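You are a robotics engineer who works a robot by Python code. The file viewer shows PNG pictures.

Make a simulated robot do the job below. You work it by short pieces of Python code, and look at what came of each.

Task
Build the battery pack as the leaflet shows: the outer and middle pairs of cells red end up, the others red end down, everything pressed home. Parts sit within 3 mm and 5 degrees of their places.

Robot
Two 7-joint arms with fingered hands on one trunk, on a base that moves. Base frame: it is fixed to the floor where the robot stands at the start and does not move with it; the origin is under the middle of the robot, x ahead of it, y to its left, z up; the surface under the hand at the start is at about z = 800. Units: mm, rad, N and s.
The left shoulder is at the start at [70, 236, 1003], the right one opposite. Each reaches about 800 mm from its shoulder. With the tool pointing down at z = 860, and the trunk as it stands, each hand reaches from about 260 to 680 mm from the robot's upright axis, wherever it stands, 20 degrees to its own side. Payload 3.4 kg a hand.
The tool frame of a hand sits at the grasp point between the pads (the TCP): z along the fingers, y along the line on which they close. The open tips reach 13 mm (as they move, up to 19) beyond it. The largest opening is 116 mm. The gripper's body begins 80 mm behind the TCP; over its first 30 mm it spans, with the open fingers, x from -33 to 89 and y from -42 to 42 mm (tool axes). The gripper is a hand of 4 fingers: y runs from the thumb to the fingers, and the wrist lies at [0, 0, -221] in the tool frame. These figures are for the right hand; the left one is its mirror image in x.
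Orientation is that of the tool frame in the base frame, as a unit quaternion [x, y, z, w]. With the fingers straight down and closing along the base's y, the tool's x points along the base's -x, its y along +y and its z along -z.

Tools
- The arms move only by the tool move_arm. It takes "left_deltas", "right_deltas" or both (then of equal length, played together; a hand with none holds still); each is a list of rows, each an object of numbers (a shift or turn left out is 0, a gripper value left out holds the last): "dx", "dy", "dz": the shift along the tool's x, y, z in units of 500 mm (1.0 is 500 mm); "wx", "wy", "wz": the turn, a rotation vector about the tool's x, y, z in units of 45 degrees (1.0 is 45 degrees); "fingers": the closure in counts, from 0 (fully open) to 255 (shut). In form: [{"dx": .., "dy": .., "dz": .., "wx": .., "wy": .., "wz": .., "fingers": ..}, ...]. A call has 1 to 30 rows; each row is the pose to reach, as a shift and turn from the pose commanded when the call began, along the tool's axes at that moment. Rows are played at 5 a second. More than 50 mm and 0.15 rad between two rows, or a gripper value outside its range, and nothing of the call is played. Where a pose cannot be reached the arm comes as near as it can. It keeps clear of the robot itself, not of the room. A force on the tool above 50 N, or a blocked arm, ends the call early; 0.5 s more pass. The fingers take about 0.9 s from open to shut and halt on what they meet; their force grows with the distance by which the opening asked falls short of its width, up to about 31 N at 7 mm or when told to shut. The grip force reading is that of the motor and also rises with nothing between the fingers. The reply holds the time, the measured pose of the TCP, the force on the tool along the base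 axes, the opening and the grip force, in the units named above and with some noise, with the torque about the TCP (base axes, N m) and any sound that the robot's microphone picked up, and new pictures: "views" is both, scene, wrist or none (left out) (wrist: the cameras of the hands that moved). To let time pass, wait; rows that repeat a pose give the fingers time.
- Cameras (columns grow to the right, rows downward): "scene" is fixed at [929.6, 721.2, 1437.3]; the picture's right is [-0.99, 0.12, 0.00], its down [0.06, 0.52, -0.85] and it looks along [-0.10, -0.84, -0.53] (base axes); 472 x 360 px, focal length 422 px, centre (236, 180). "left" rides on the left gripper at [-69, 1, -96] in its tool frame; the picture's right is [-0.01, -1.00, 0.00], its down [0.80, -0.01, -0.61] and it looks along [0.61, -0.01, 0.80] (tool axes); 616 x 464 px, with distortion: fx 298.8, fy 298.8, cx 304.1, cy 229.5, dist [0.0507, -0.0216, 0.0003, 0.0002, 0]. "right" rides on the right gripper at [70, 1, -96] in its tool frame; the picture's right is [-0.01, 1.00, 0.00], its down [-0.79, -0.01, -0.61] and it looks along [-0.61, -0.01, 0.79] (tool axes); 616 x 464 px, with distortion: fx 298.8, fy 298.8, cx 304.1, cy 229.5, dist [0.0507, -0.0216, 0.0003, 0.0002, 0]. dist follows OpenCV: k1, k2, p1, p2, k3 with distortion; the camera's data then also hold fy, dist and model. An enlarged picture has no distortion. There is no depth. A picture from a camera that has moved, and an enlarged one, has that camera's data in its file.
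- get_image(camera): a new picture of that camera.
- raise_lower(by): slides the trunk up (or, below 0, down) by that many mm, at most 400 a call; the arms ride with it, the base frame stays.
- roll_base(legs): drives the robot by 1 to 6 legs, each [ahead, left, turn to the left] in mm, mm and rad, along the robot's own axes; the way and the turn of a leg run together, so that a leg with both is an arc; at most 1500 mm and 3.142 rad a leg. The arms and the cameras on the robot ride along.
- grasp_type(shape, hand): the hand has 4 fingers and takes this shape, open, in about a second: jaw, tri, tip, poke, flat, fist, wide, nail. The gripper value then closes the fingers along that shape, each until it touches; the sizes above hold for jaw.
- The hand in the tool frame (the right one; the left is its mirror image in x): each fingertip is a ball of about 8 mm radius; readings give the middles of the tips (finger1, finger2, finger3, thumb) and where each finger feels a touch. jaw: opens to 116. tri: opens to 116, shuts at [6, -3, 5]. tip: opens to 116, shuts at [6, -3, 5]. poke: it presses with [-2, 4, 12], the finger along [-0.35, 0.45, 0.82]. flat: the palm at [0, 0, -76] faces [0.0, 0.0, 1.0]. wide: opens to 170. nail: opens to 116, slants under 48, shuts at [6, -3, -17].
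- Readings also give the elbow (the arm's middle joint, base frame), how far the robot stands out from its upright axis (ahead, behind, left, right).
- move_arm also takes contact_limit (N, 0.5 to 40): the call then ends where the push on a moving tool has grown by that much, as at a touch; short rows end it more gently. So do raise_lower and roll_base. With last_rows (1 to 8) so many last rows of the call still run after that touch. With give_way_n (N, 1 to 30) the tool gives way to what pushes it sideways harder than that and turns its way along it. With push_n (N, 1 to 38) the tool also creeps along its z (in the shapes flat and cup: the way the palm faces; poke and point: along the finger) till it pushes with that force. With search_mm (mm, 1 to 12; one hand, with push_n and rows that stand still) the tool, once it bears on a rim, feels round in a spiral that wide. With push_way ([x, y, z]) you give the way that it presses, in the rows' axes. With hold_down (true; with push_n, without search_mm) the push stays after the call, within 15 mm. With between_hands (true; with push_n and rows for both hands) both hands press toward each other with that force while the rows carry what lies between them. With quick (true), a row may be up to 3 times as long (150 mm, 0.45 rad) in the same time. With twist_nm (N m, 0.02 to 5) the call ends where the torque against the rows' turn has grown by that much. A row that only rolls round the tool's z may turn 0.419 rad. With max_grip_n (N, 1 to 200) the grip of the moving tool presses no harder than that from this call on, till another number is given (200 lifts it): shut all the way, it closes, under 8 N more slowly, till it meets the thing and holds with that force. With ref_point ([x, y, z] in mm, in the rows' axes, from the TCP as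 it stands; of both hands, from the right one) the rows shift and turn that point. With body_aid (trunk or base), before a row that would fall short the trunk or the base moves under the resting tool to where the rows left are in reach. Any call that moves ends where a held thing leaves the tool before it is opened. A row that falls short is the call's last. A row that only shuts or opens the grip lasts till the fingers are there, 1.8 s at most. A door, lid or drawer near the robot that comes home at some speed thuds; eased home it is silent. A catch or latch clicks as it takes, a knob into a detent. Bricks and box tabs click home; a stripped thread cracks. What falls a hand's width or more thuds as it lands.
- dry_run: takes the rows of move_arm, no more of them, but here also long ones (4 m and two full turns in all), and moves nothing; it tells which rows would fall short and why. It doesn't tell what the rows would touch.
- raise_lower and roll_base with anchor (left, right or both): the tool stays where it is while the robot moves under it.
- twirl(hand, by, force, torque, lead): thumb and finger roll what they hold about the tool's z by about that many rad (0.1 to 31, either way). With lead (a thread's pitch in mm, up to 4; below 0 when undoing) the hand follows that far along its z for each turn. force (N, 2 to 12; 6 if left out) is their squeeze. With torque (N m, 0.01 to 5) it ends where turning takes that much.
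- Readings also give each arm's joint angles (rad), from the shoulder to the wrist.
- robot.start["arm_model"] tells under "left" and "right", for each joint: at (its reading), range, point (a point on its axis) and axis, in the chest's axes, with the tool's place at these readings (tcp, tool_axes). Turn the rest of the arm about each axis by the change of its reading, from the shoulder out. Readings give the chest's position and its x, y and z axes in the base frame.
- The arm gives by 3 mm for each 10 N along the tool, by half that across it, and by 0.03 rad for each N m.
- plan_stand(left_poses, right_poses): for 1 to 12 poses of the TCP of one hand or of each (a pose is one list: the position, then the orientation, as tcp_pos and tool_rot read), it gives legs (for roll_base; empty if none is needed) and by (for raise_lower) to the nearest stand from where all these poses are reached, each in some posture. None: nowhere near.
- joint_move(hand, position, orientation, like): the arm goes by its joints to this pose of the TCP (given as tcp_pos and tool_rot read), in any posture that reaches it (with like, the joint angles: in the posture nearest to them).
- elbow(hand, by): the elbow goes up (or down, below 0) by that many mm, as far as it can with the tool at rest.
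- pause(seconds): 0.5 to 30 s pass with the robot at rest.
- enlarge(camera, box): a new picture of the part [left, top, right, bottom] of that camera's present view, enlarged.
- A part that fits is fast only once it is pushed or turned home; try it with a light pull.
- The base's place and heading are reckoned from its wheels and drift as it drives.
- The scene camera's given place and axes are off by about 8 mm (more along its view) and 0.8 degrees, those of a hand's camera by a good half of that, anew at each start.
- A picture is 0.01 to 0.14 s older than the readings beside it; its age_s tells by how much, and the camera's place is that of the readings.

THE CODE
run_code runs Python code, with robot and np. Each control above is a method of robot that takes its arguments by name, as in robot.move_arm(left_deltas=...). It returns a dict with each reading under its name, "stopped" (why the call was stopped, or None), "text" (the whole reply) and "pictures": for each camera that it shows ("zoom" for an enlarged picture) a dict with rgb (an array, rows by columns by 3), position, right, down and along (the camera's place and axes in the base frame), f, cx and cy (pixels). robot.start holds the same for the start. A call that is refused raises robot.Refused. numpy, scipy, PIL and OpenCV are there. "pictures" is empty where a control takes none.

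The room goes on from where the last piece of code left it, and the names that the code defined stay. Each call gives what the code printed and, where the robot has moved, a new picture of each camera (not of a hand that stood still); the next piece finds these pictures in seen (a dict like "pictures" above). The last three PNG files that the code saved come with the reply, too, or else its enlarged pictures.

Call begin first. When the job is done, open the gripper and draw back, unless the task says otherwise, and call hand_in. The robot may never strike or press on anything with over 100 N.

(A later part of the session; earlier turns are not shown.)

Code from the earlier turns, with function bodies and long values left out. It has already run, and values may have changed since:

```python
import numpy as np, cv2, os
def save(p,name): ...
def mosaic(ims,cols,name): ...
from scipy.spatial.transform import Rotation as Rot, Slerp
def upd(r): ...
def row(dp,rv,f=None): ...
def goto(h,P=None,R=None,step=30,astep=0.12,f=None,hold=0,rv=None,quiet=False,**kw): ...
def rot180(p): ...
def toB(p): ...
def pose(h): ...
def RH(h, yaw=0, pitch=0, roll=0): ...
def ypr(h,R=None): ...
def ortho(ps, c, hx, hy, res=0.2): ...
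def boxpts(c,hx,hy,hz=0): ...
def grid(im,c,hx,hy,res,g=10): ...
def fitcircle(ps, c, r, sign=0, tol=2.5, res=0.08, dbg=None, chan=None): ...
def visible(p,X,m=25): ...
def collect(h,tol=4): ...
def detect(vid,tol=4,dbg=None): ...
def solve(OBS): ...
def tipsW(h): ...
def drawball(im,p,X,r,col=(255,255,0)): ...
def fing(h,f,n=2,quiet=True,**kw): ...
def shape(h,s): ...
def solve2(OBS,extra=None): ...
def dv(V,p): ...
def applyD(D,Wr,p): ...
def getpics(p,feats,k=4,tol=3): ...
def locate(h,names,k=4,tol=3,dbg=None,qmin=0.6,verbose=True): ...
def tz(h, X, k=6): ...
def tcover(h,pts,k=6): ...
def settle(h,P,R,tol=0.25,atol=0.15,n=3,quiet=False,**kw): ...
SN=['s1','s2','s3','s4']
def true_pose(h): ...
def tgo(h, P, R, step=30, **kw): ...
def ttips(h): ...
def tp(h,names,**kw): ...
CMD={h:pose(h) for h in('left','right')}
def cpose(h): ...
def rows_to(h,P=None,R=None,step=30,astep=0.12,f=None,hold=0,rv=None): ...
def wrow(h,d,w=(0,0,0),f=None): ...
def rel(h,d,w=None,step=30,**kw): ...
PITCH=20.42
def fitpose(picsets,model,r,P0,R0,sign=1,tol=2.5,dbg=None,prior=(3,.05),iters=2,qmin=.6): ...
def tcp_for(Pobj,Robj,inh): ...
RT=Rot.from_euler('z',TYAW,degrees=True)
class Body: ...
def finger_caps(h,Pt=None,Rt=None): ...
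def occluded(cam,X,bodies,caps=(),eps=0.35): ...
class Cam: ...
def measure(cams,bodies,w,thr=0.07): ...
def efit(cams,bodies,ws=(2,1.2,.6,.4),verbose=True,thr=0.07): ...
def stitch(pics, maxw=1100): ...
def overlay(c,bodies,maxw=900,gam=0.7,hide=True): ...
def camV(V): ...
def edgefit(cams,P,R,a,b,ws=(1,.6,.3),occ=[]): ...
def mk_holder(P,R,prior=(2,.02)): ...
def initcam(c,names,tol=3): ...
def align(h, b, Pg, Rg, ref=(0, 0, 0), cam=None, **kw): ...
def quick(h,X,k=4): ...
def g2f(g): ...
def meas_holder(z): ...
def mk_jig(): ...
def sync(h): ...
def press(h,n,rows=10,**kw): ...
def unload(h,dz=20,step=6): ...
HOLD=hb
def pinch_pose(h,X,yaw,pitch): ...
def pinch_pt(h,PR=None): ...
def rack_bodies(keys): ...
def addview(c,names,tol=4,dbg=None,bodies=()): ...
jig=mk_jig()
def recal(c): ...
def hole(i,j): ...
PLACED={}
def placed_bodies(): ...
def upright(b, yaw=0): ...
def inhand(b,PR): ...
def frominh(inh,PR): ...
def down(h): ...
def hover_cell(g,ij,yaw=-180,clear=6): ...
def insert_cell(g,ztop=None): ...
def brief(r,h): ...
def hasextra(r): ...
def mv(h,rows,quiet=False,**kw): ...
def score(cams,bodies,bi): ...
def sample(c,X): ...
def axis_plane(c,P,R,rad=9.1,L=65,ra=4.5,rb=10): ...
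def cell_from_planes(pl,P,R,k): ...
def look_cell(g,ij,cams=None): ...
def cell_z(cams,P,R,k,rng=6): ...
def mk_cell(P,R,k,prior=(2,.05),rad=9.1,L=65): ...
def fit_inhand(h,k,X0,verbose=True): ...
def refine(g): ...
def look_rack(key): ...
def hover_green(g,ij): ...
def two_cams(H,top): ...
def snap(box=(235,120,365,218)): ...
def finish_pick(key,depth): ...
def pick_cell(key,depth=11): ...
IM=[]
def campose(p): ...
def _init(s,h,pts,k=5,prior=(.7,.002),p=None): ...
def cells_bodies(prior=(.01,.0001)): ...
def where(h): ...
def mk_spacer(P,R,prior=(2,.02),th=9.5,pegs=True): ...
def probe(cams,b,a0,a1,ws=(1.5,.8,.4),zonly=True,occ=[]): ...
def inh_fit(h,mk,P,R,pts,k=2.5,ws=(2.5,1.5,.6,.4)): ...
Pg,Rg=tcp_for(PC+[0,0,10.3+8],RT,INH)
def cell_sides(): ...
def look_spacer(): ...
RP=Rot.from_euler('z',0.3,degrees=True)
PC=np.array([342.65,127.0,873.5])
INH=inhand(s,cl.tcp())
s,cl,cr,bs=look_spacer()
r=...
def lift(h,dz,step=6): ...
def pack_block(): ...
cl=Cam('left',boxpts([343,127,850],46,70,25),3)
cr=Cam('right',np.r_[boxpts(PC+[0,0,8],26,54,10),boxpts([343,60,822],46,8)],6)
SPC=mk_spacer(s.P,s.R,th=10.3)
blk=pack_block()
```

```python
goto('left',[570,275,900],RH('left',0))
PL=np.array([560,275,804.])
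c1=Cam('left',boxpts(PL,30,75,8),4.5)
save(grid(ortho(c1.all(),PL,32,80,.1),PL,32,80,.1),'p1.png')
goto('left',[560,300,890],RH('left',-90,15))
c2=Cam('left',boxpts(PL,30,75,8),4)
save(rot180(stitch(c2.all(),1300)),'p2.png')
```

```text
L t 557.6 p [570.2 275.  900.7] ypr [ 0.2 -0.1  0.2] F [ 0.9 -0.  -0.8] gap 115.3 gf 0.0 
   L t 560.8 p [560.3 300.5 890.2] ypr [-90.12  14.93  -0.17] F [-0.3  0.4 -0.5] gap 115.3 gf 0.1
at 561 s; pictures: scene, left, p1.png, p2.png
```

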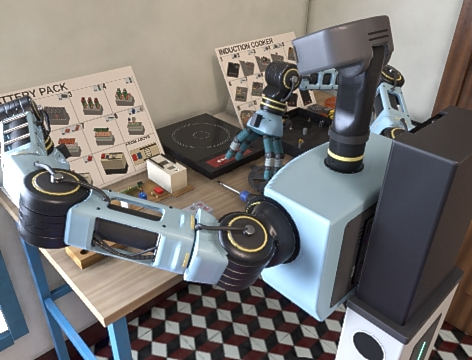

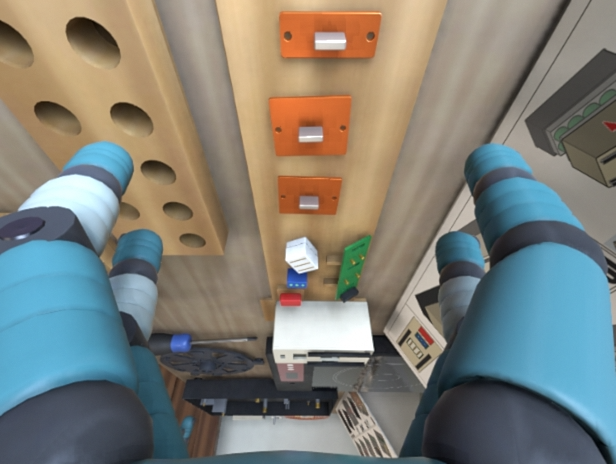

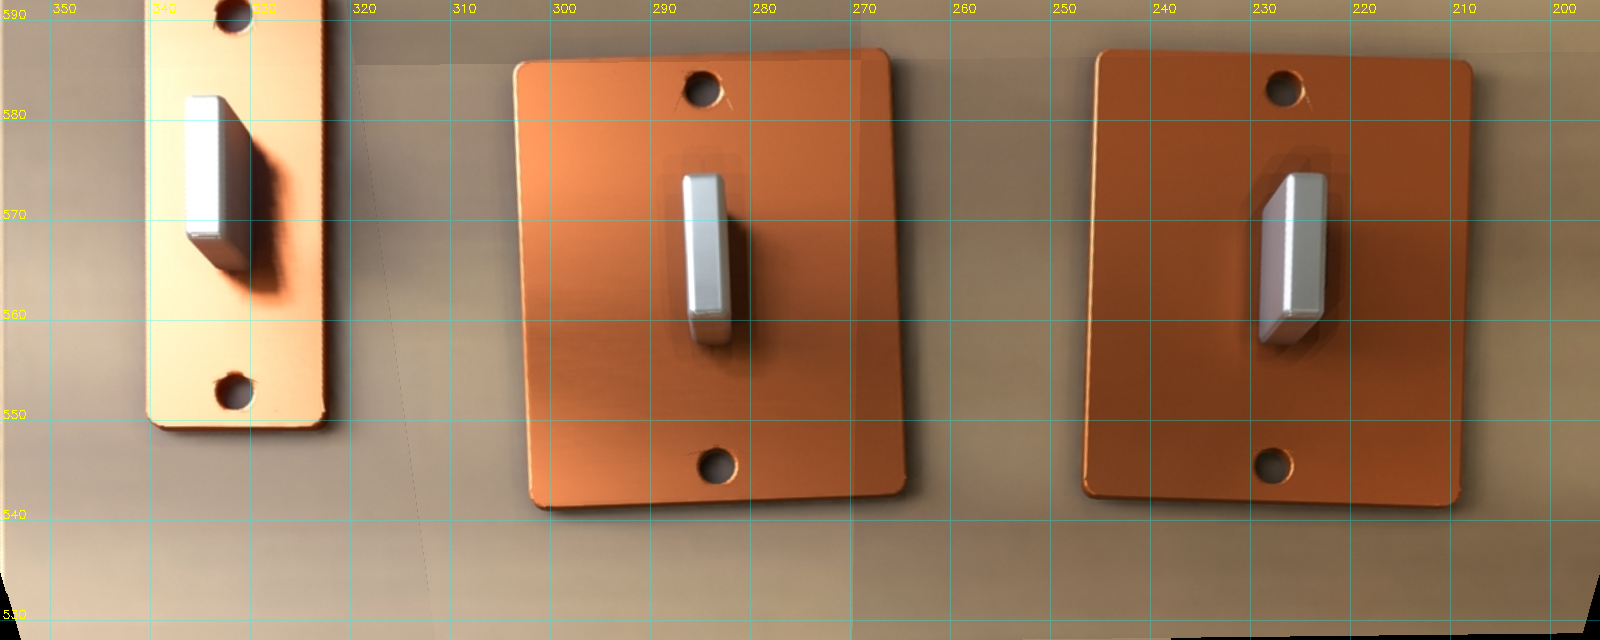

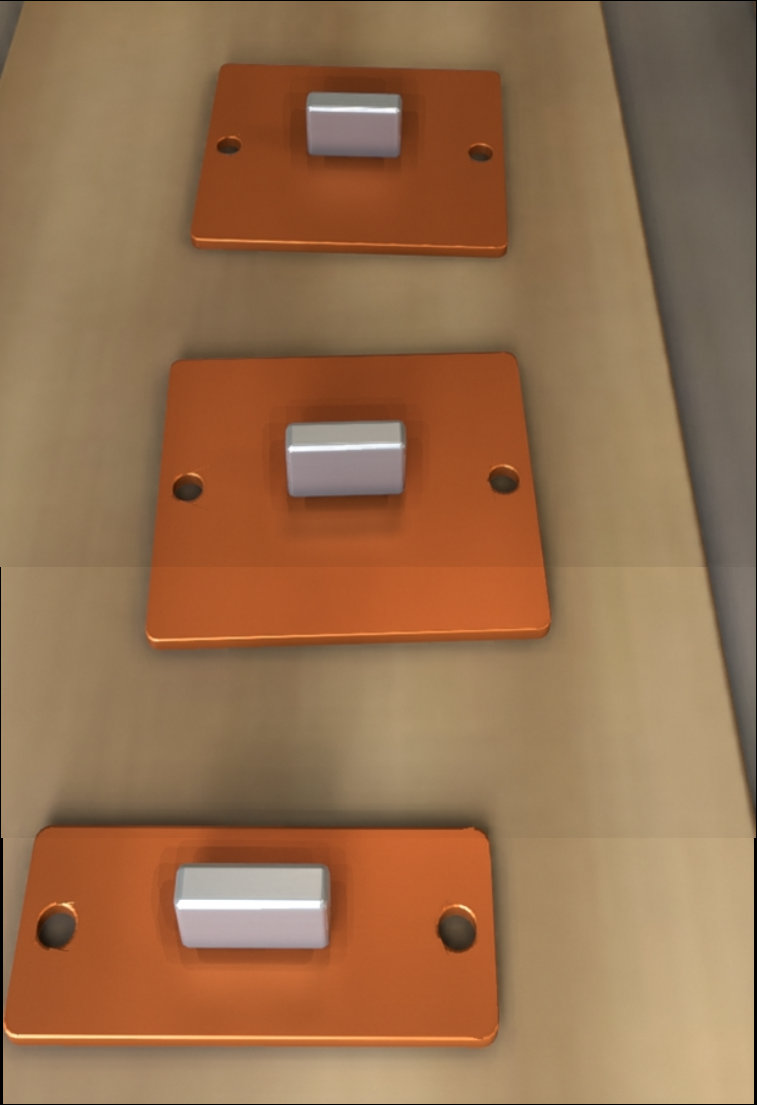

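```python
def mk_plate(P,R,w,prior=(2,.03),th=9.5,tab=True):
    b=Body('plate',P,R,prior); b.rect(44.8,w,0,step=1.5,trim=2); b.occ.append(('box',np.array([0,0,-.8]),np.array([22.4,w/2,.8])))
    for a in(1,-1): b.circ((19*a,0,0),1.85,n=14)
    b.box(13,4,0,th,edges=False)
    if tab:
        b.rect(13,3.8,th,step=1,trim=1)
        for a in(1,-1):
            for s_ in(1,-1): b.seg((6.4*a,1.85*s_,0),(6.4*a,1.85*s_,th),step=1,trim=1)
    return b
PLT={'n':mk_plate([571.8,331.7,803],Rot.from_euler('z',0,degrees=True),17.7,tab=False),'w1':mk_plate([564.6,284.2,803],Rot.from_euler('z',2.2,degrees=True),37.9,tab=False),'w2':mk_plate([564.6,227,803],Rot.from_euler('z',-1.7,degrees=True),37.9,tab=False)}
bs=list(PLT.values()); efit([c1,c2],bs,ws=(2.5,2,1.2,.6,.4))
for k,b in PLT.items(): print(k,probe([c1,c2],b,[-5,0-1.8,9.5],[5,-1.8,9.5],ws=(2,1,.4)),probe([c1,c2],b,[-6.4,-1.2,9.5],[-6.4,1.2,9.5],ws=(2,1,.4)))
bs=[mk_plate(b.P,b.R,w) for b,w in zip(bs,(17.7,37.9,37.9))]
save(overlay(c1,bs,1500),'p3.png'); save(overlay(c2,bs,1300),'p4.png')
```

```text
edges {('left', 'plate'): (716, 0.91)}
   plate P [571.74 331.57 803.89] yaw,ry,rx [ 0.18 -0.05  1.32] sd [0.53 0.53 0.48] [0.43 0.26 0.12]
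   plate P [564.33 283.95 803.9 ] yaw,ry,rx [ 2.23  0.21 -0.16] sd [0.53 0.53 0.47] [0.2  0.21 0.12]
   plate P [564.38 226.9  803.85] yaw,ry,rx [-1.6   0.15 -0.11] sd [0.54 0.53 0.49] [0.16 0.2  0.13]
   cam left tcp off [-0.05 -0.17  0.39] [0.   0.02 0.02]
   cam left tcp off [ 0.12  0.28 -0.72] [ 0.02 -0.03 -0.02]
n (array([-0.  , -1.83,  8.24]), 8, 1.0) (array([-6.4 ,  0.  ,  9.63]), 4, 0.75)
w1 (array([-0.  , -1.8 ,  9.71]), 10, 0.8) (array([-6.4 ,  0.  ,  9.36]), 4, 0.75)
w2 (array([-0.  , -1.8 , 10.04]), 16, 0.69) (array([-6.4 ,  0.  ,  9.49]), 2, 1.0)
at 561 s; pictures: p3.png, p4.png
```

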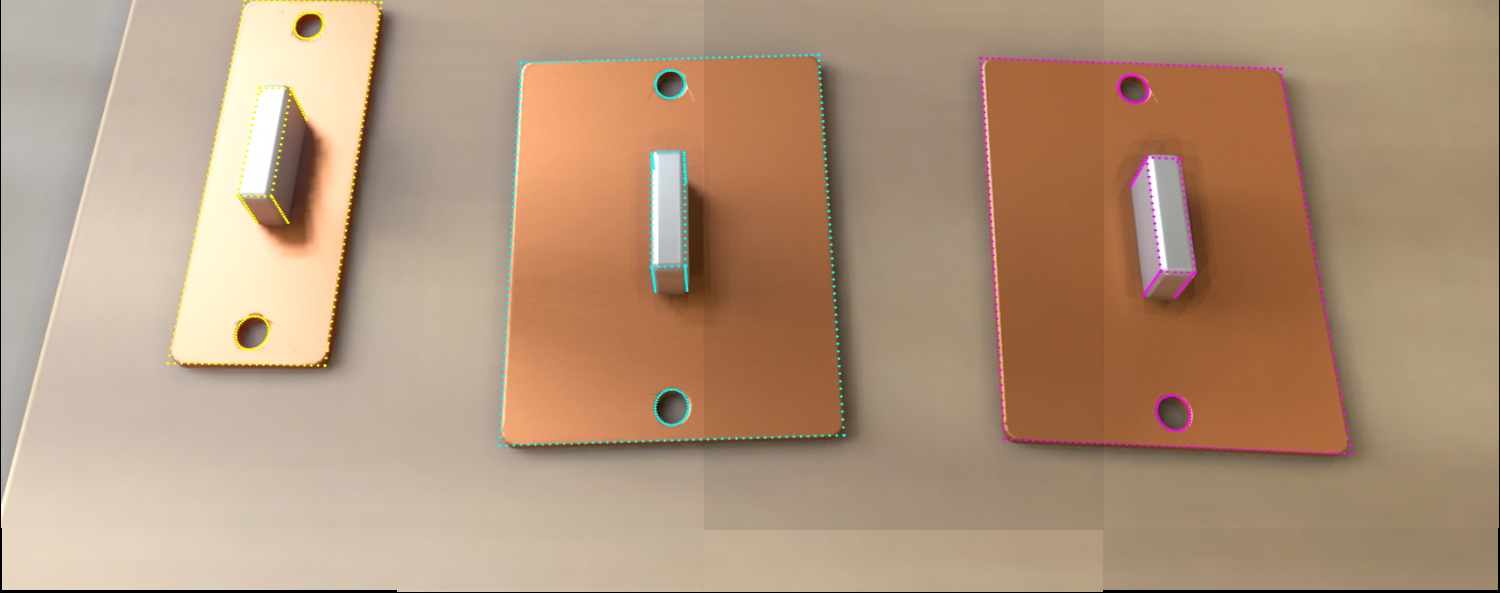

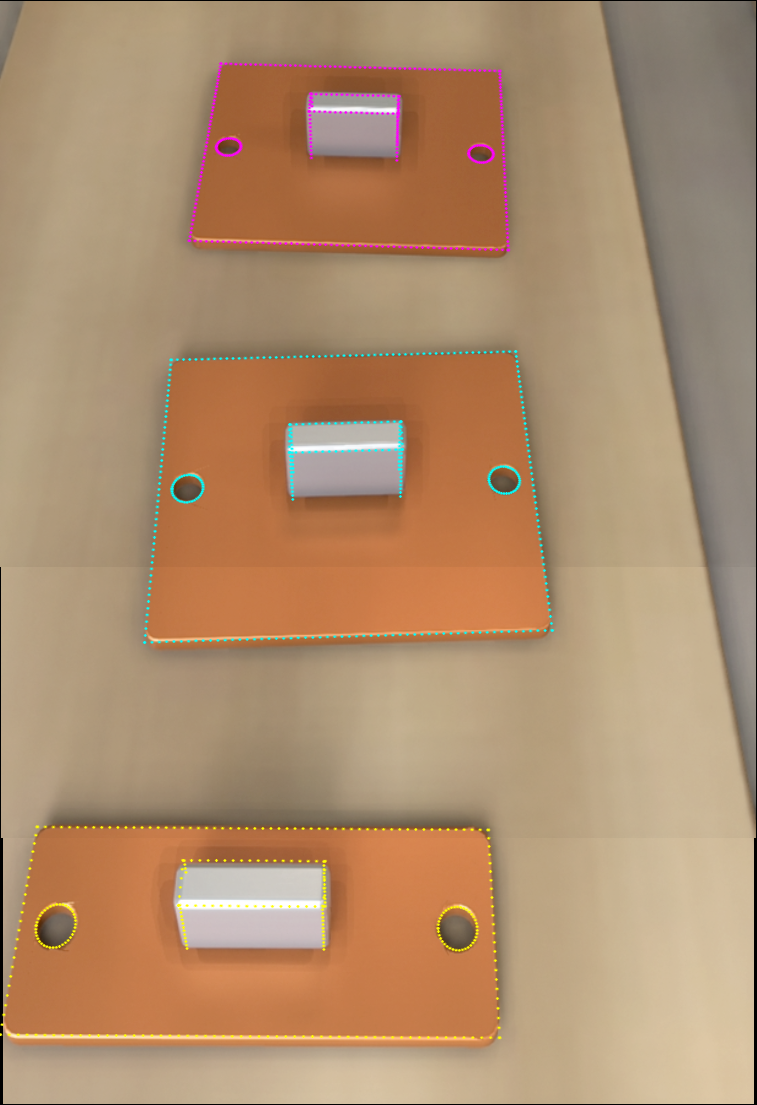

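```python
def mk_plate(P,R,w,prior=(2,.03),th=10,tab=True):
    b=Body('plate',P,R,prior); b.rect(44.7,w,-.1,step=1.5,trim=2); b.occ.append(('box',np.array([0,0,-.8]),np.array([22.35,w/2,.75])))
    for a in(1,-1): b.circ((19*a,0,0),1.85,n=14)
    b.box(14,4,0,th,edges=False)
    if tab: b.rect(13.6,3.7,th-.1,step=1.2,trim=1.2)
    return b
PW={'n':17.7,'w1':37.8,'w2':37.8}
def yawof(R): return R.as_euler('ZYX',degrees=True)[0]
def plate_down(k):
    b=PLT[k]; yw=yawof(b.R)
    P,R=pinch_pose('left',b.P+[0,0,75],yw,0); goto('left',P,R,quiet=True); fing('left',g2f(16),n=3)
    rel('left',[0,0,-53],step=15,quiet=True)
    c=Cam('left',boxpts(b.P+[0,0,3],25,PW[k]/2+2,5),3,prior=(.001,.00001)); s=mk_plate(b.P,Rot.from_euler('z',yw,degrees=True),PW[k],prior=([2,2,.8],[.003,.003,.02])); efit([c],[s],ws=(2.5,1.5,.6,.4)); IM.append(overlay(c,[s],600))
    d=s.P-pinch_pt('left',(c.P0,c.R0)); dy=yawof(s.R)-ypr('left',c.R0)[0]; print(' plate rel. to pinch',d,dy)
    rel('left',[d[0],d[1],d[2]+13],[0,0,dy],step=5,alpha=0,quiet=True)
    r=rel('left',[0,0,-8],step=1,contact_limit=2.5); print(r.get('left_touch'),pinch_pt('left',pose('left'))-s.P); IM.append(snap((225,95,385,215)))
goto('left',[570,320,890],RH('left',-45),quiet=True)
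IM=[]; plate_down('n'); mosaic(IM,2,'p5.png')
```

```text
edges {('left', 'plate'): (111, 0.67)}
   plate P [571.6  330.72 803.71] yaw,ry,rx [-0.16 -0.02  0.02] sd [0.1  0.04 0.25] [0.16 0.16 0.16]
   cam left tcp off [-0.  0.  0.] [0. 0. 0.]
 plate rel. to pinch [  1.62  -0.68 -20.57] -0.10086283303159854
   L t 570.8 p [592.9 331.6 818.1] ypr [-0.06 -0.15  0.05] F [ 0.6 -0.9  0.1] gap 16.5 gf 0.0 STOP: stopped in row 7 (left hand): the force on the tool changed by as much
None [2.3  0.87 9.94]
at 571 s; pictures: scene, left, p5.png
```

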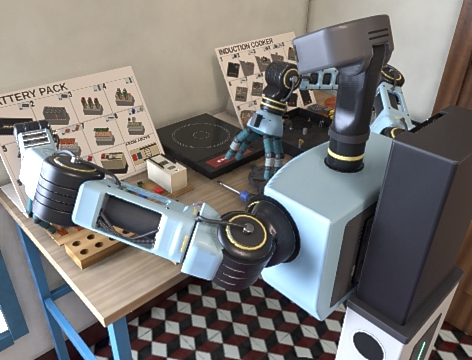

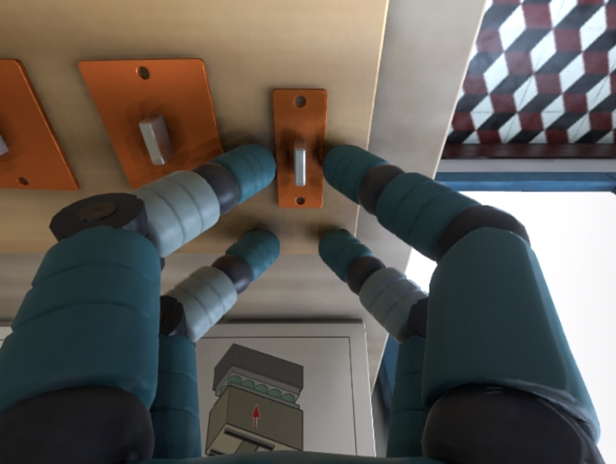

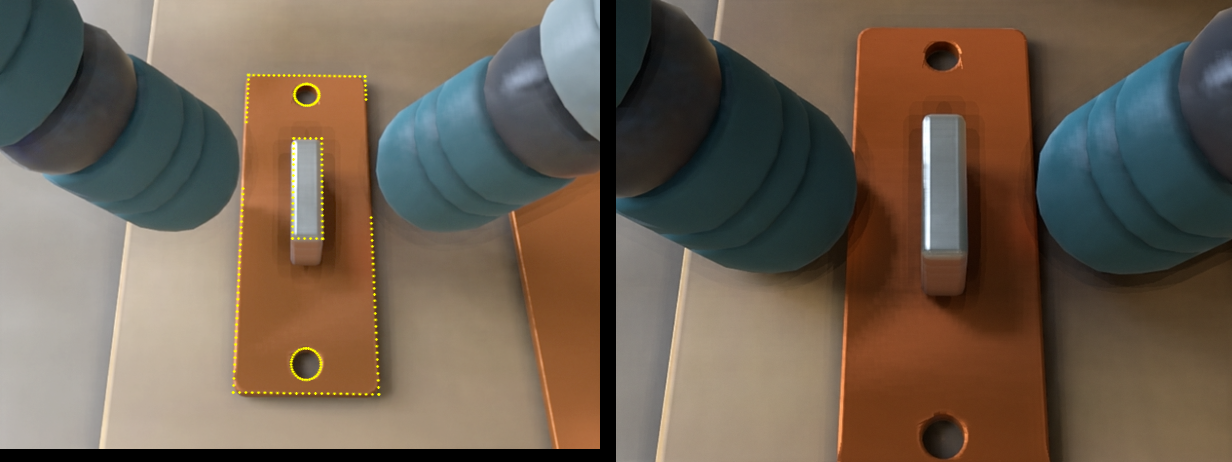

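```python
def plate_rel(k,P0,R0,free=False,ws=(2.5,1.5,.6,.4)):
    c=Cam('left',boxpts(np.array(P0)+[0,0,3],25,PW[k]/2+2,5),3,prior=(.001,.00001)); s=mk_plate(P0,R0,PW[k],prior=(2,.04) if free else ([2,2,1.5],[.003,.003,.02])); efit([c],[s],ws=ws,verbose=False); IM.append(overlay(c,[s],600))
    print(' plate-pinch',s.P-pinch_pt('left',(c.P0,c.R0)),'plate',s.P,s.R.as_euler('ZYX',degrees=True),score([c],[s],0)); return s,c
IM=[]
s,c=plate_rel('n',PLT['n'].P,Rot.identity())
r=press('left',2,6)
s,c=plate_rel('n',PLT['n'].P,Rot.identity())
mosaic(IM,2,'p6.png')
```

```text
plate-pinch [-0.2  -0.39 -9.48] plate [572.47 331.04 804.66] [ 0.02 -0.03  0.01] [97]
   L t 572.1 p [592.6 331.5 817.9] ypr [-0.06 -0.1  -0.05] F [ 1.  -0.3  1.8] gap 16.5 gf 0.0 
   touch [None, [18.6, 17.7, 13.3], [19.3, -17.3, 14.2], None]
 plate-pinch [ 0.09 -0.33 -9.24] plate [572.49 331.02 804.67] [ 0.03 -0.03  0.01] [97]
at 572 s; pictures: scene, p6.png
```

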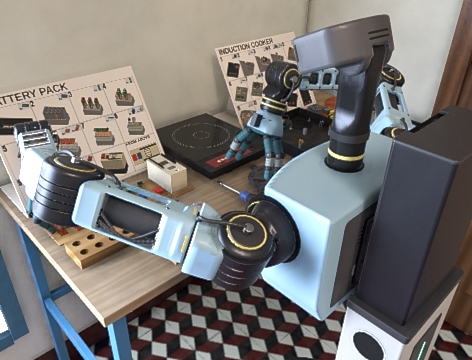

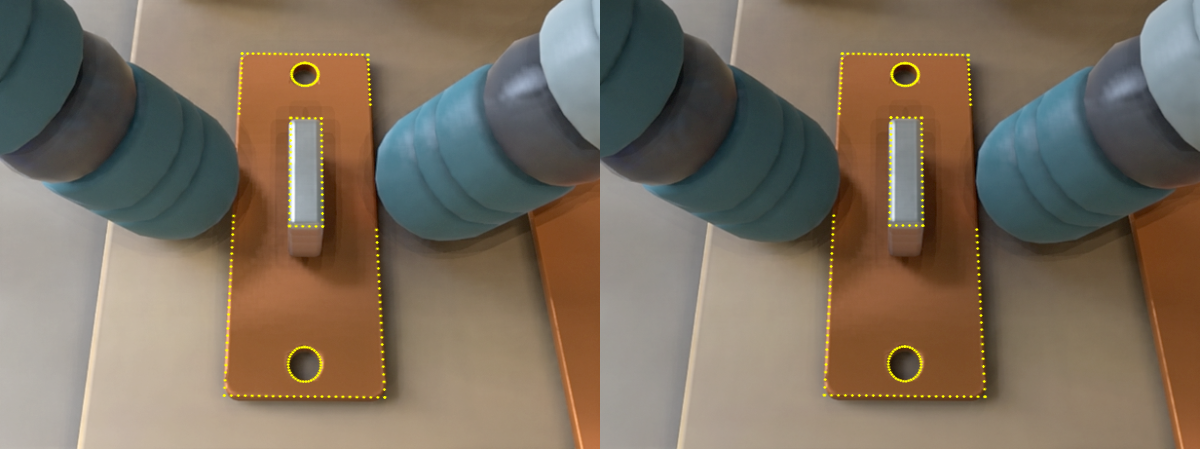

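```python
IM=[]
def closeto(h,g0,g1,n=6,hold=3,**kw):
    rows=[row([0,0,0],[0,0,0],g2f(g)) for g in np.linspace(g0,g1,n+1)[1:]]
    return mv(h,rows+[rows[-1]]*hold,**kw)
r=mv('left',[row([0,0,0],[0,0,0],255)]*4,max_grip_n=9); print(r.get('left_touch'),r['left_fingertips'])
s,c=plate_rel('n',PLT['n'].P,Rot.identity(),free=True)
r=rel('left',[0,0,10],step=2.5); print(r.get('left_touch'))
s,c=plate_rel('n',s.P+[0,0,9.5],s.R,free=True)
mosaic(IM,2,'p7.png')
```

```text
L t 573.5 p [592.6 331.3 817.9] ypr [-0.06 -0.26 -0.  ] F [-1.5 -0.2  2.8] gap 2.2 gf 9.2 
[[-18.2, 6.7, 10.5], None, None, [-19.5, -7.8, 10.8]] [[-18.4, 8.0, 4.2], [18.6, 7.3, 3.8], [19.0, -6.6, 4.4], [-19.4, -9.0, 3.8]]
 plate-pinch [  0.6   -0.03 -10.03] plate [571.99 330.46 803.16] [ 0.27 -1.26  0.31] [70]
   L t 574.8 p [592.1 331.6 825.9] ypr [-0.06 -0.1  -0.05] F [ 0.2 -0.8  0. ] gap 2.0 gf 9.3 
[[-18.8, 5.8, 11.5], None, None, [-18.1, -7.1, 10.8]]
 plate-pinch [ 0.29 -0.12 -9.5 ] plate [572.69 331.45 812.04] [ 0.46 -1.    0.5 ] [64]
at 575 s; pictures: scene, left, p7.png
```

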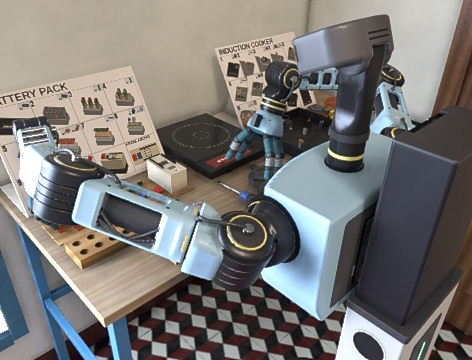

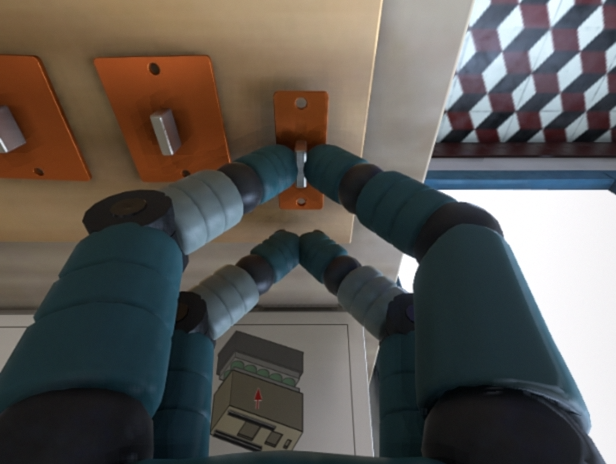

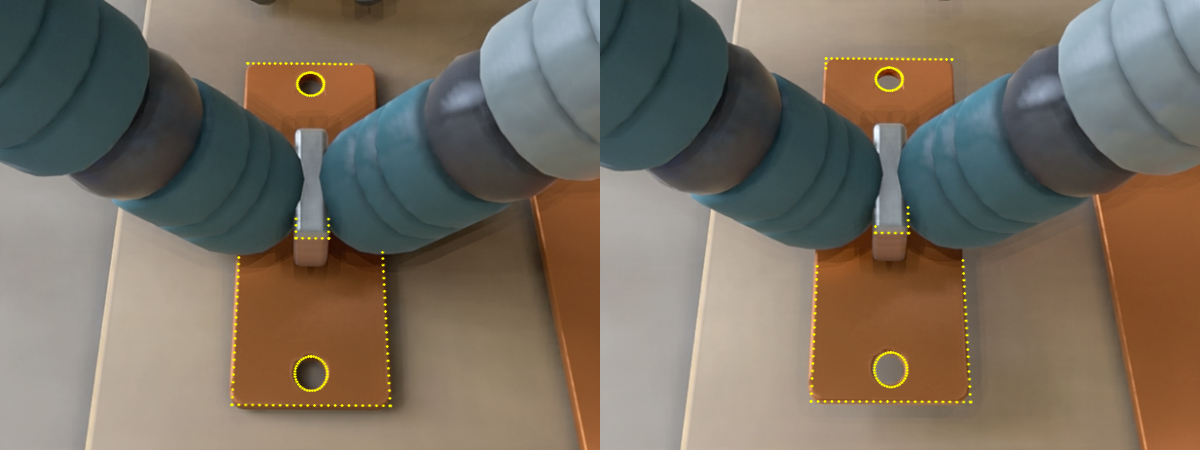

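```python
INH=inhand(s,(c.P0,c.R0))
PY={'n':2*PITCH,'w1':.5*PITCH,'w2':-1.5*PITCH}; DONE={}
def done_plates(): return [mk_plate(SPC.W([0,PY[k],1.5]),SPC.R,PW[k],prior=(.3,.01)) for k in DONE]
def plate_carry(k):
    rel('left',[0,0,915-CMD['left'][0][2]],step=15,quiet=True)
    Pg,Rg=tcp_for(SPC.W([0,PY[k],9.5]),Rot.from_euler('z',yawof(SPC.R),degrees=True),INH)
    goto('left',Pg+[0,0,18],Rg,step=22,quiet=True); r=goto('left',Pg,Rg,step=6,contact_limit=3,quiet=True); assert not r['stopped']
def plate_look(k):
    global INH,SPC
    T=SPC.W([0,PY[k],0])
    cl=Cam('left',[boxpts(T+[0,0,6],26,PW[k]/2+3,7),boxpts(SPC.P,25,53)],3); cr=Cam('right',boxpts(SPC.P+[0,0,5],26,53,15),6)
    P,R=frominh(INH,(cl.P0,cl.R0)); s=mk_plate(P,R,PW[k],prior=(1,.02)); sp_=mk_spacer(SPC.P,SPC.R,prior=(.01,.0001),th=10.3); bs=[sp_,s]+done_plates()
    s0=Body('o',P,R,prior=(.01,.0001)); s0.box(48,PW[k]+4,-3,12,edges=False)
    efit([cl,cr],[sp_,s0]+bs[2:],ws=(2.5,1.5,.6),verbose=False)
    s.P,s.R=frominh(INH,cl.tcp())
    st=efit([cl,cr],bs,ws=(1.5,1,.6,.4),verbose=False); INH=inhand(s,cl.tcp())
    print(' score',score([cl,cr],bs,0),score([cl,cr],bs,1),'plate in spacer frame',SPC.R.inv().apply(s.P-T),(SPC.R.inv()*s.R).as_euler('ZYX',degrees=True))
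    IM.extend([overlay(cl,bs,900),overlay(cr,bs,800)]); return s,cl
IM=[]; plate_carry('n'); s,cl=plate_look('n'); mosaic(IM,2,'p8.png')
```

```text
score [231, 291] [64, 71] plate in spacer frame [ 0.54 -0.41  9.56] [-0.16  0.67 -0.09]
at 581 s; pictures: scene, left, p8.png
```

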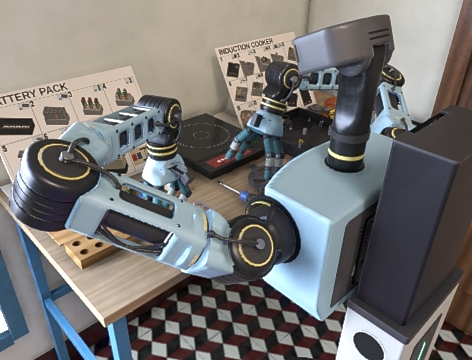

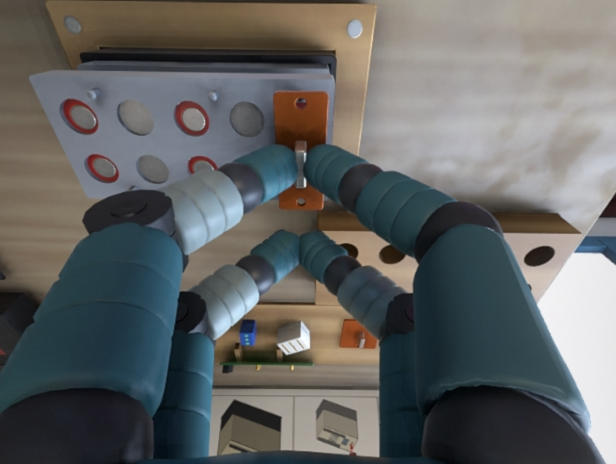

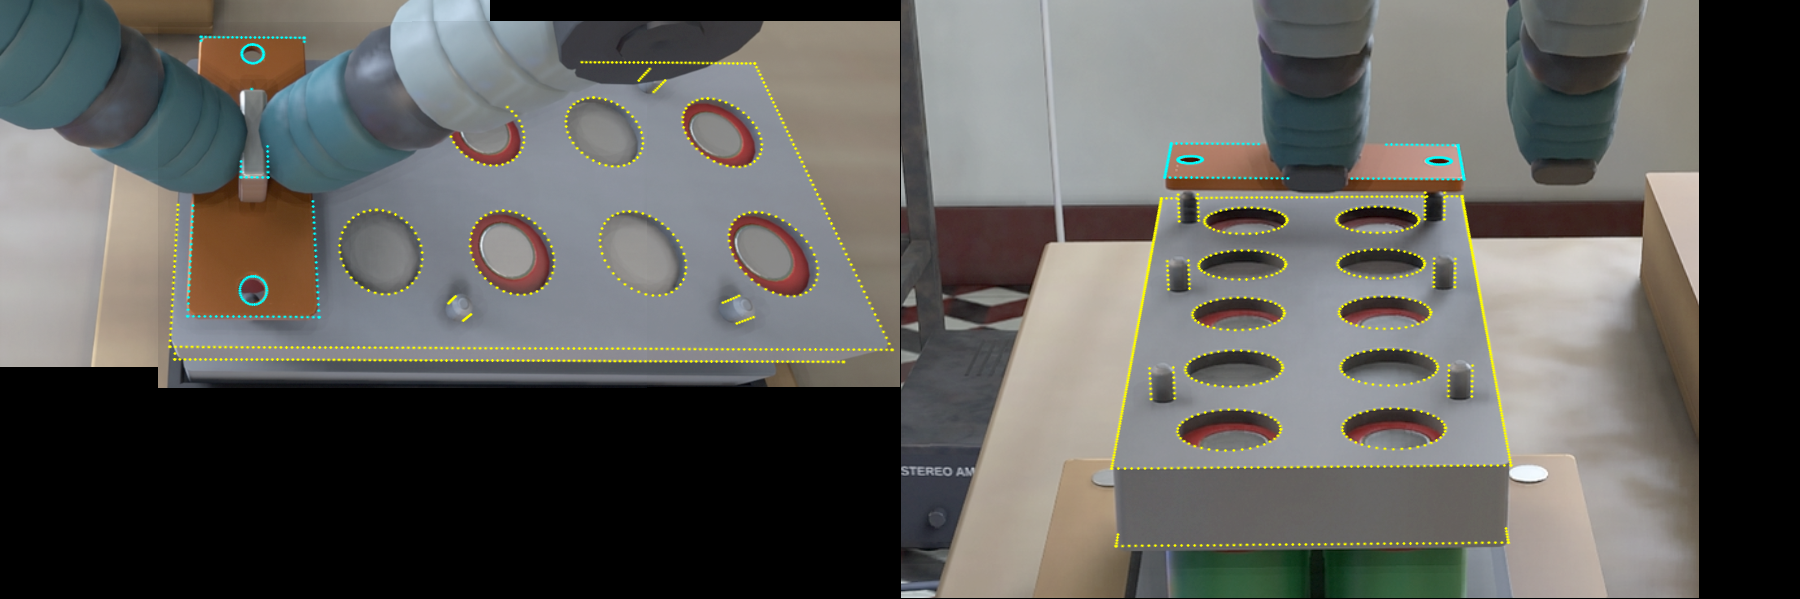

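```python
def plate_set(k,s,cl):
    Rs=Rot.from_euler('z',yawof(SPC.R),degrees=True); T=SPC.W([0,PY[k],0])
    for it in range(3):
        align('left',s,T+[0,0,7.5],Rs,cam=cl,quiet=True); del IM[-2:]; s,cl=plate_look(k)
        e=SPC.R.inv().apply(s.P-T)
        if np.abs(e[:2]).max()<.4 and abs(yawof(SPC.R.inv()*s.R))<.5: break
    r=rel('left',[-e[0]*.6,-e[1]*.6,-(e[2]-1.5)-1.2],step=.8,contact_limit=2.5,alpha=0); print(r.get('left_touch'))
    return plate_look(k)
s,cl=plate_set('n',s,cl); mosaic(IM[-2:],2,'p9.png')
```

```text
align: shift [-0.73  0.45 -1.82] turn [ 0.07 -0.74  0.16]
 score [228, 287] [62, 66] plate in spacer frame [-0.6   0.11  8.02] [0.28 0.02 0.03]
  align: shift [ 0.58 -0.19 -0.49] turn [-0.05 -0.09 -0.28]
 score [230, 289] [62, 62] plate in spacer frame [0.51 0.36 7.58] [-0.14  0.35  0.18]
  align: shift [-0.62 -0.26  0.06] turn [-0.21 -0.43  0.14]
 score [231, 282] [62, 70] plate in spacer frame [-0.16 -0.13  7.41] [ 0.23 -0.45  0.16]
   L t 585.0 p [361.3 167.2 890.9] ypr [ 0.3   0.1  -0.46] F [0.6 0.3 2.4] gap 2.0 gf 9.4 STOP: stopped in row 9 (left hand): the force on the tool changed by as much
     > heard: snap
[[-19.3, 5.9, 11.6], None, None, [-19.3, -8.5, 11.4]]
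 score [232, 253] [54, 72] plate in spacer frame [-0.19 -0.18  2.19] [-0.01 -0.17  0.12]
at 585 s; pictures: scene, left, p9.png
```

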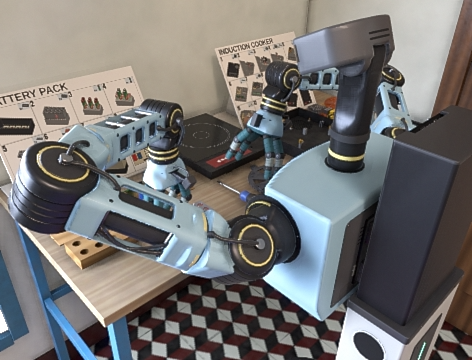

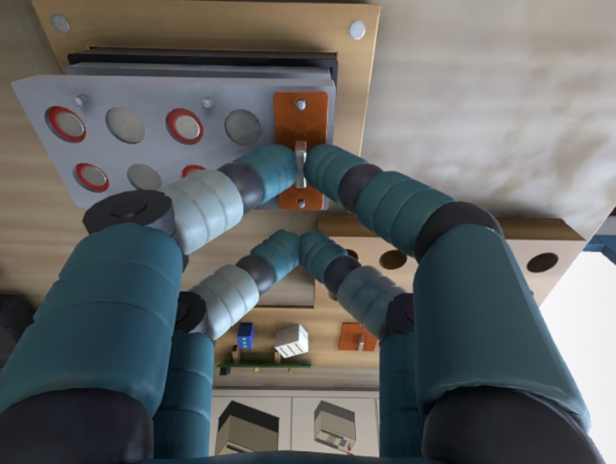

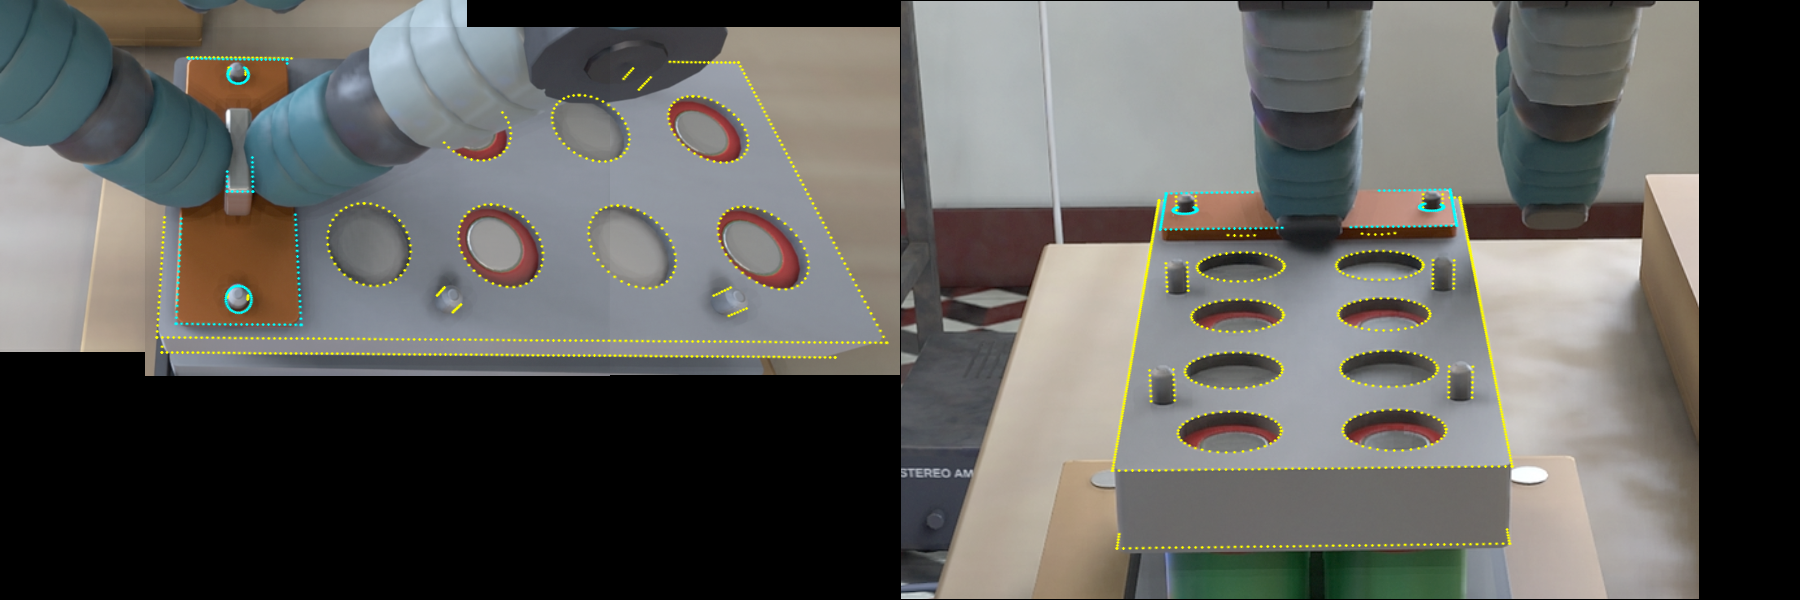

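```python
def plate_finish(k):
    r=press('left',12,8)
    r=upd(robot.move_arm(left_deltas=rows_to('left',CMD['left'][0]+[0,0,3.3],step=2))); sync('left'); brief(r,'left')
    fing('left',g2f(11),n=3); lift('left',25); DONE[k]=1
IM=[]
plate_finish('n')
IM.append(quick('right',SPC.P+[0,25,5],6))
rel('left',[0,0,15],quiet=True)
goto('left',[570,284,905],RH('left',0),quiet=True)
plate_down('w1'); r=press('left',2,6)
s,c=plate_rel('w1',PLT['w1'].P,Rot.from_euler('z',2.2,degrees=True))
mosaic(IM,2,'p10.png')
```

```text
L t 586.8 p [361.1 167.3 890.4] ypr [ 0.3  -0.05 -0.41] F [ 1.1  0.7 11.9] gap 2.5 gf 8.8 
   touch [[-18.7, 6.6, 11.0], None, None, [-19.1, -8.3, 10.9]]
   L t 587.5 p [361.3 167.4 890.7] ypr [ 0.3  -0.05 -0.41] F [-0.6 -0.7  2. ] gap 2.5 gf 8.7 
   L t 590.1 p [360.4 167.6 913.4] ypr [ 0.3   0.1  -0.46] F [ 0.1 -0.2 -0.3] gap 10.8 gf 0.1 
  edges {('left', 'plate'): (117, 0.8)}
   plate P [564.08 283.35 803.77] yaw,ry,rx [2.13 0.   0.  ] sd [0.06 0.04 0.17] [0.16 0.15 0.15]
   cam left tcp off [0. 0. 0.] [ 0. -0.  0.]
 plate rel. to pinch [  0.45  -0.57 -20.65] 0.13795340069039352
   L t 598.3 p [584.5 284.8 820.7] ypr [ 1.99 -0.05 -0.15] F [ 0.6  0.1 -0.1] gap 15.9 gf 0.1 STOP: stopped in row 6 (left hand): the force on the tool changed by as much
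None [ 1.39  0.76 12.45]
   L t 599.6 p [584.4 285.  820.4] ypr [ 1.99 -0.    0.  ] F [-1.5 -0.2  1.9] gap 16.0 gf 0.0 
   touch [None, None, None, [-22.8, -16.7, 13.8]]
 plate-pinch [  0.58  -0.21 -10.66] plate [563.89 284.04 804.47] [ 2.11 -0.04  0.  ] [114]
at 600 s; pictures: scene, left, p10.png
```

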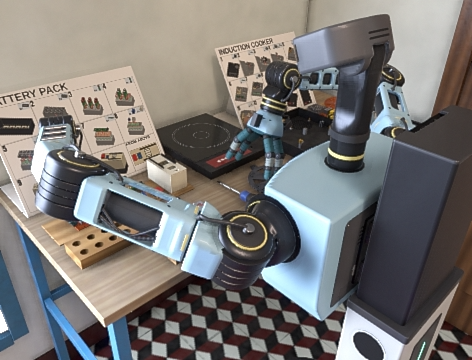

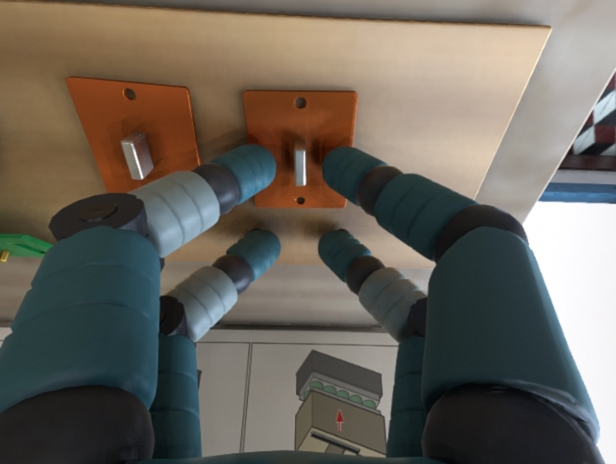

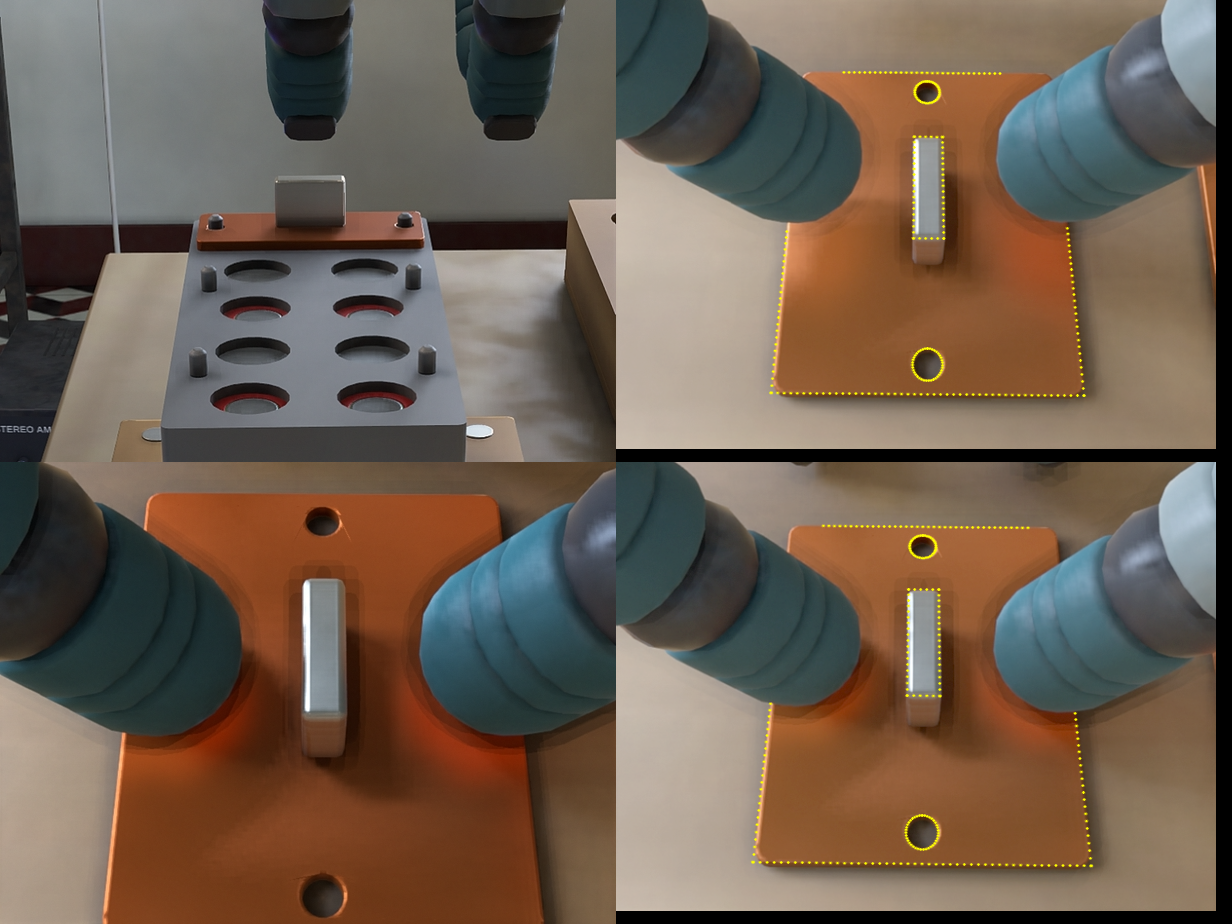

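```python
IM=[]
def plate_grip(k):
    global INH
    r=press('left',3,4)
    r=mv('left',[row([0,0,0],[0,0,0],255)]*6,max_grip_n=9,push_n=3); print(r.get('left_touch'),r['left_fingertips'])
    s,c=plate_rel(k,PLT[k].P,Rot.from_euler('z',yawof(PLT[k].R),degrees=True),free=True)
    r=lift('left',11,step=2.5); print(r.get('left_touch'))
    s,c=plate_rel(k,s.P+[0,0,9.7],s.R,free=True); INH=inhand(s,(c.P0,c.R0))
plate_grip('w1'); mosaic(IM,2,'p11.png')
```

```text
L t 600.9 p [584.9 285.  820.5] ypr [ 1.99 -0.    0.  ] F [0.5 0.6 1. ] gap 15.5 gf 0.0 
   touch [None, None, None, [-17.3, -16.0, 14.5]]
   L t 602.7 p [583.9 282.6 819.2] ypr [ 1.99 -0.05 -0.15] F [-0.8  0.3  4.1] gap 1.4 gf 8.8 
[[-19.0, 4.5, 5.9], None, None, [-19.2, -3.1, 4.9]] [[-19.9, 8.0, 3.9], [18.9, 6.0, 3.7], [19.2, -6.8, 4.3], [-18.2, -6.5, 3.9]]
 plate-pinch [ 0.12 -1.16 -9.88] plate [563.92 281.57 805.27] [ 1.53  0.03 -0.36] [88]
   L t 604.1 p [585.5 285.  829.9] ypr [ 1.99 -0.05 -0.15] F [-1.2  0.6 -0.4] gap 1.4 gf 9.6 
[[-18.3, 3.4, 3.8], None, None, [-18.5, -1.6, 3.6]]
 plate-pinch [ -0.11  -1.46 -10.37] plate [564.78 281.16 813.27] [ 1.7  -1.93  0.07] [71]
at 604 s; pictures: scene, left, p11.png
```

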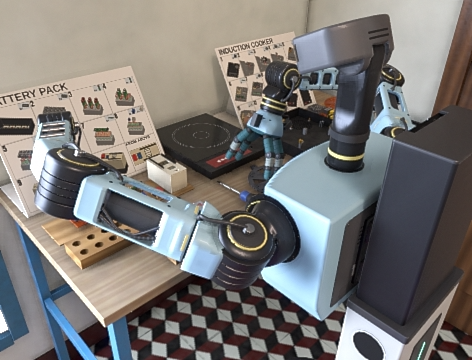

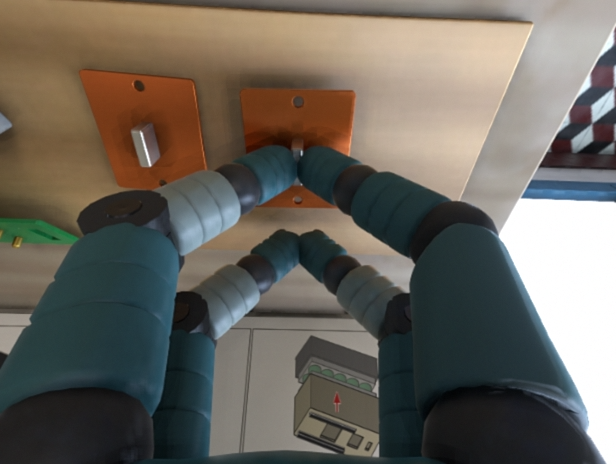

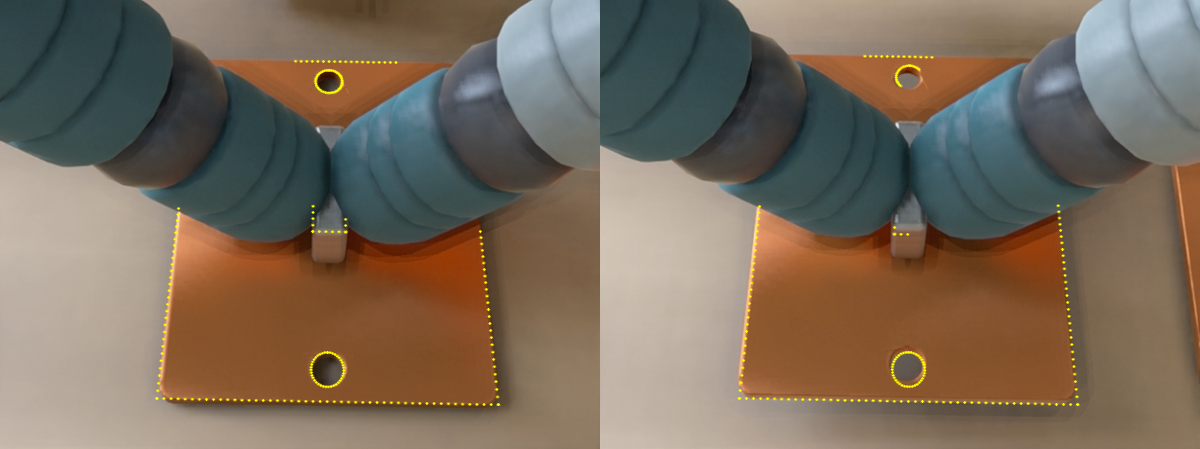

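```python
IM=[]
a=snap((225,80,385,200)); rel('left',[6,0,4],quiet=True); rel('left',[-6,0,-2],quiet=True); r=upd(robot.pause(seconds=3)); b=snap((225,80,385,200)); print(r.get('left_touch'),r['left_finger_force'])
ga=cv2.cvtColor(a,cv2.COLOR_RGB2GRAY); gb=cv2.cvtColor(b,cv2.COLOR_RGB2GRAY)
t=ga[250:400,260:360]; m=cv2.matchTemplate(gb,t,cv2.TM_CCOEFF_NORMED); print(cv2.minMaxLoc(m)[3],cv2.minMaxLoc(m)[1])
mosaic([a,b],2,'p12.png')
```

```text
[[-18.1, 3.4, 3.9], None, None, [-18.8, -2.7, 3.9]] 9.2
(260, 250) 0.9303035140037537
at 608 s; pictures: scene, p12.png
```

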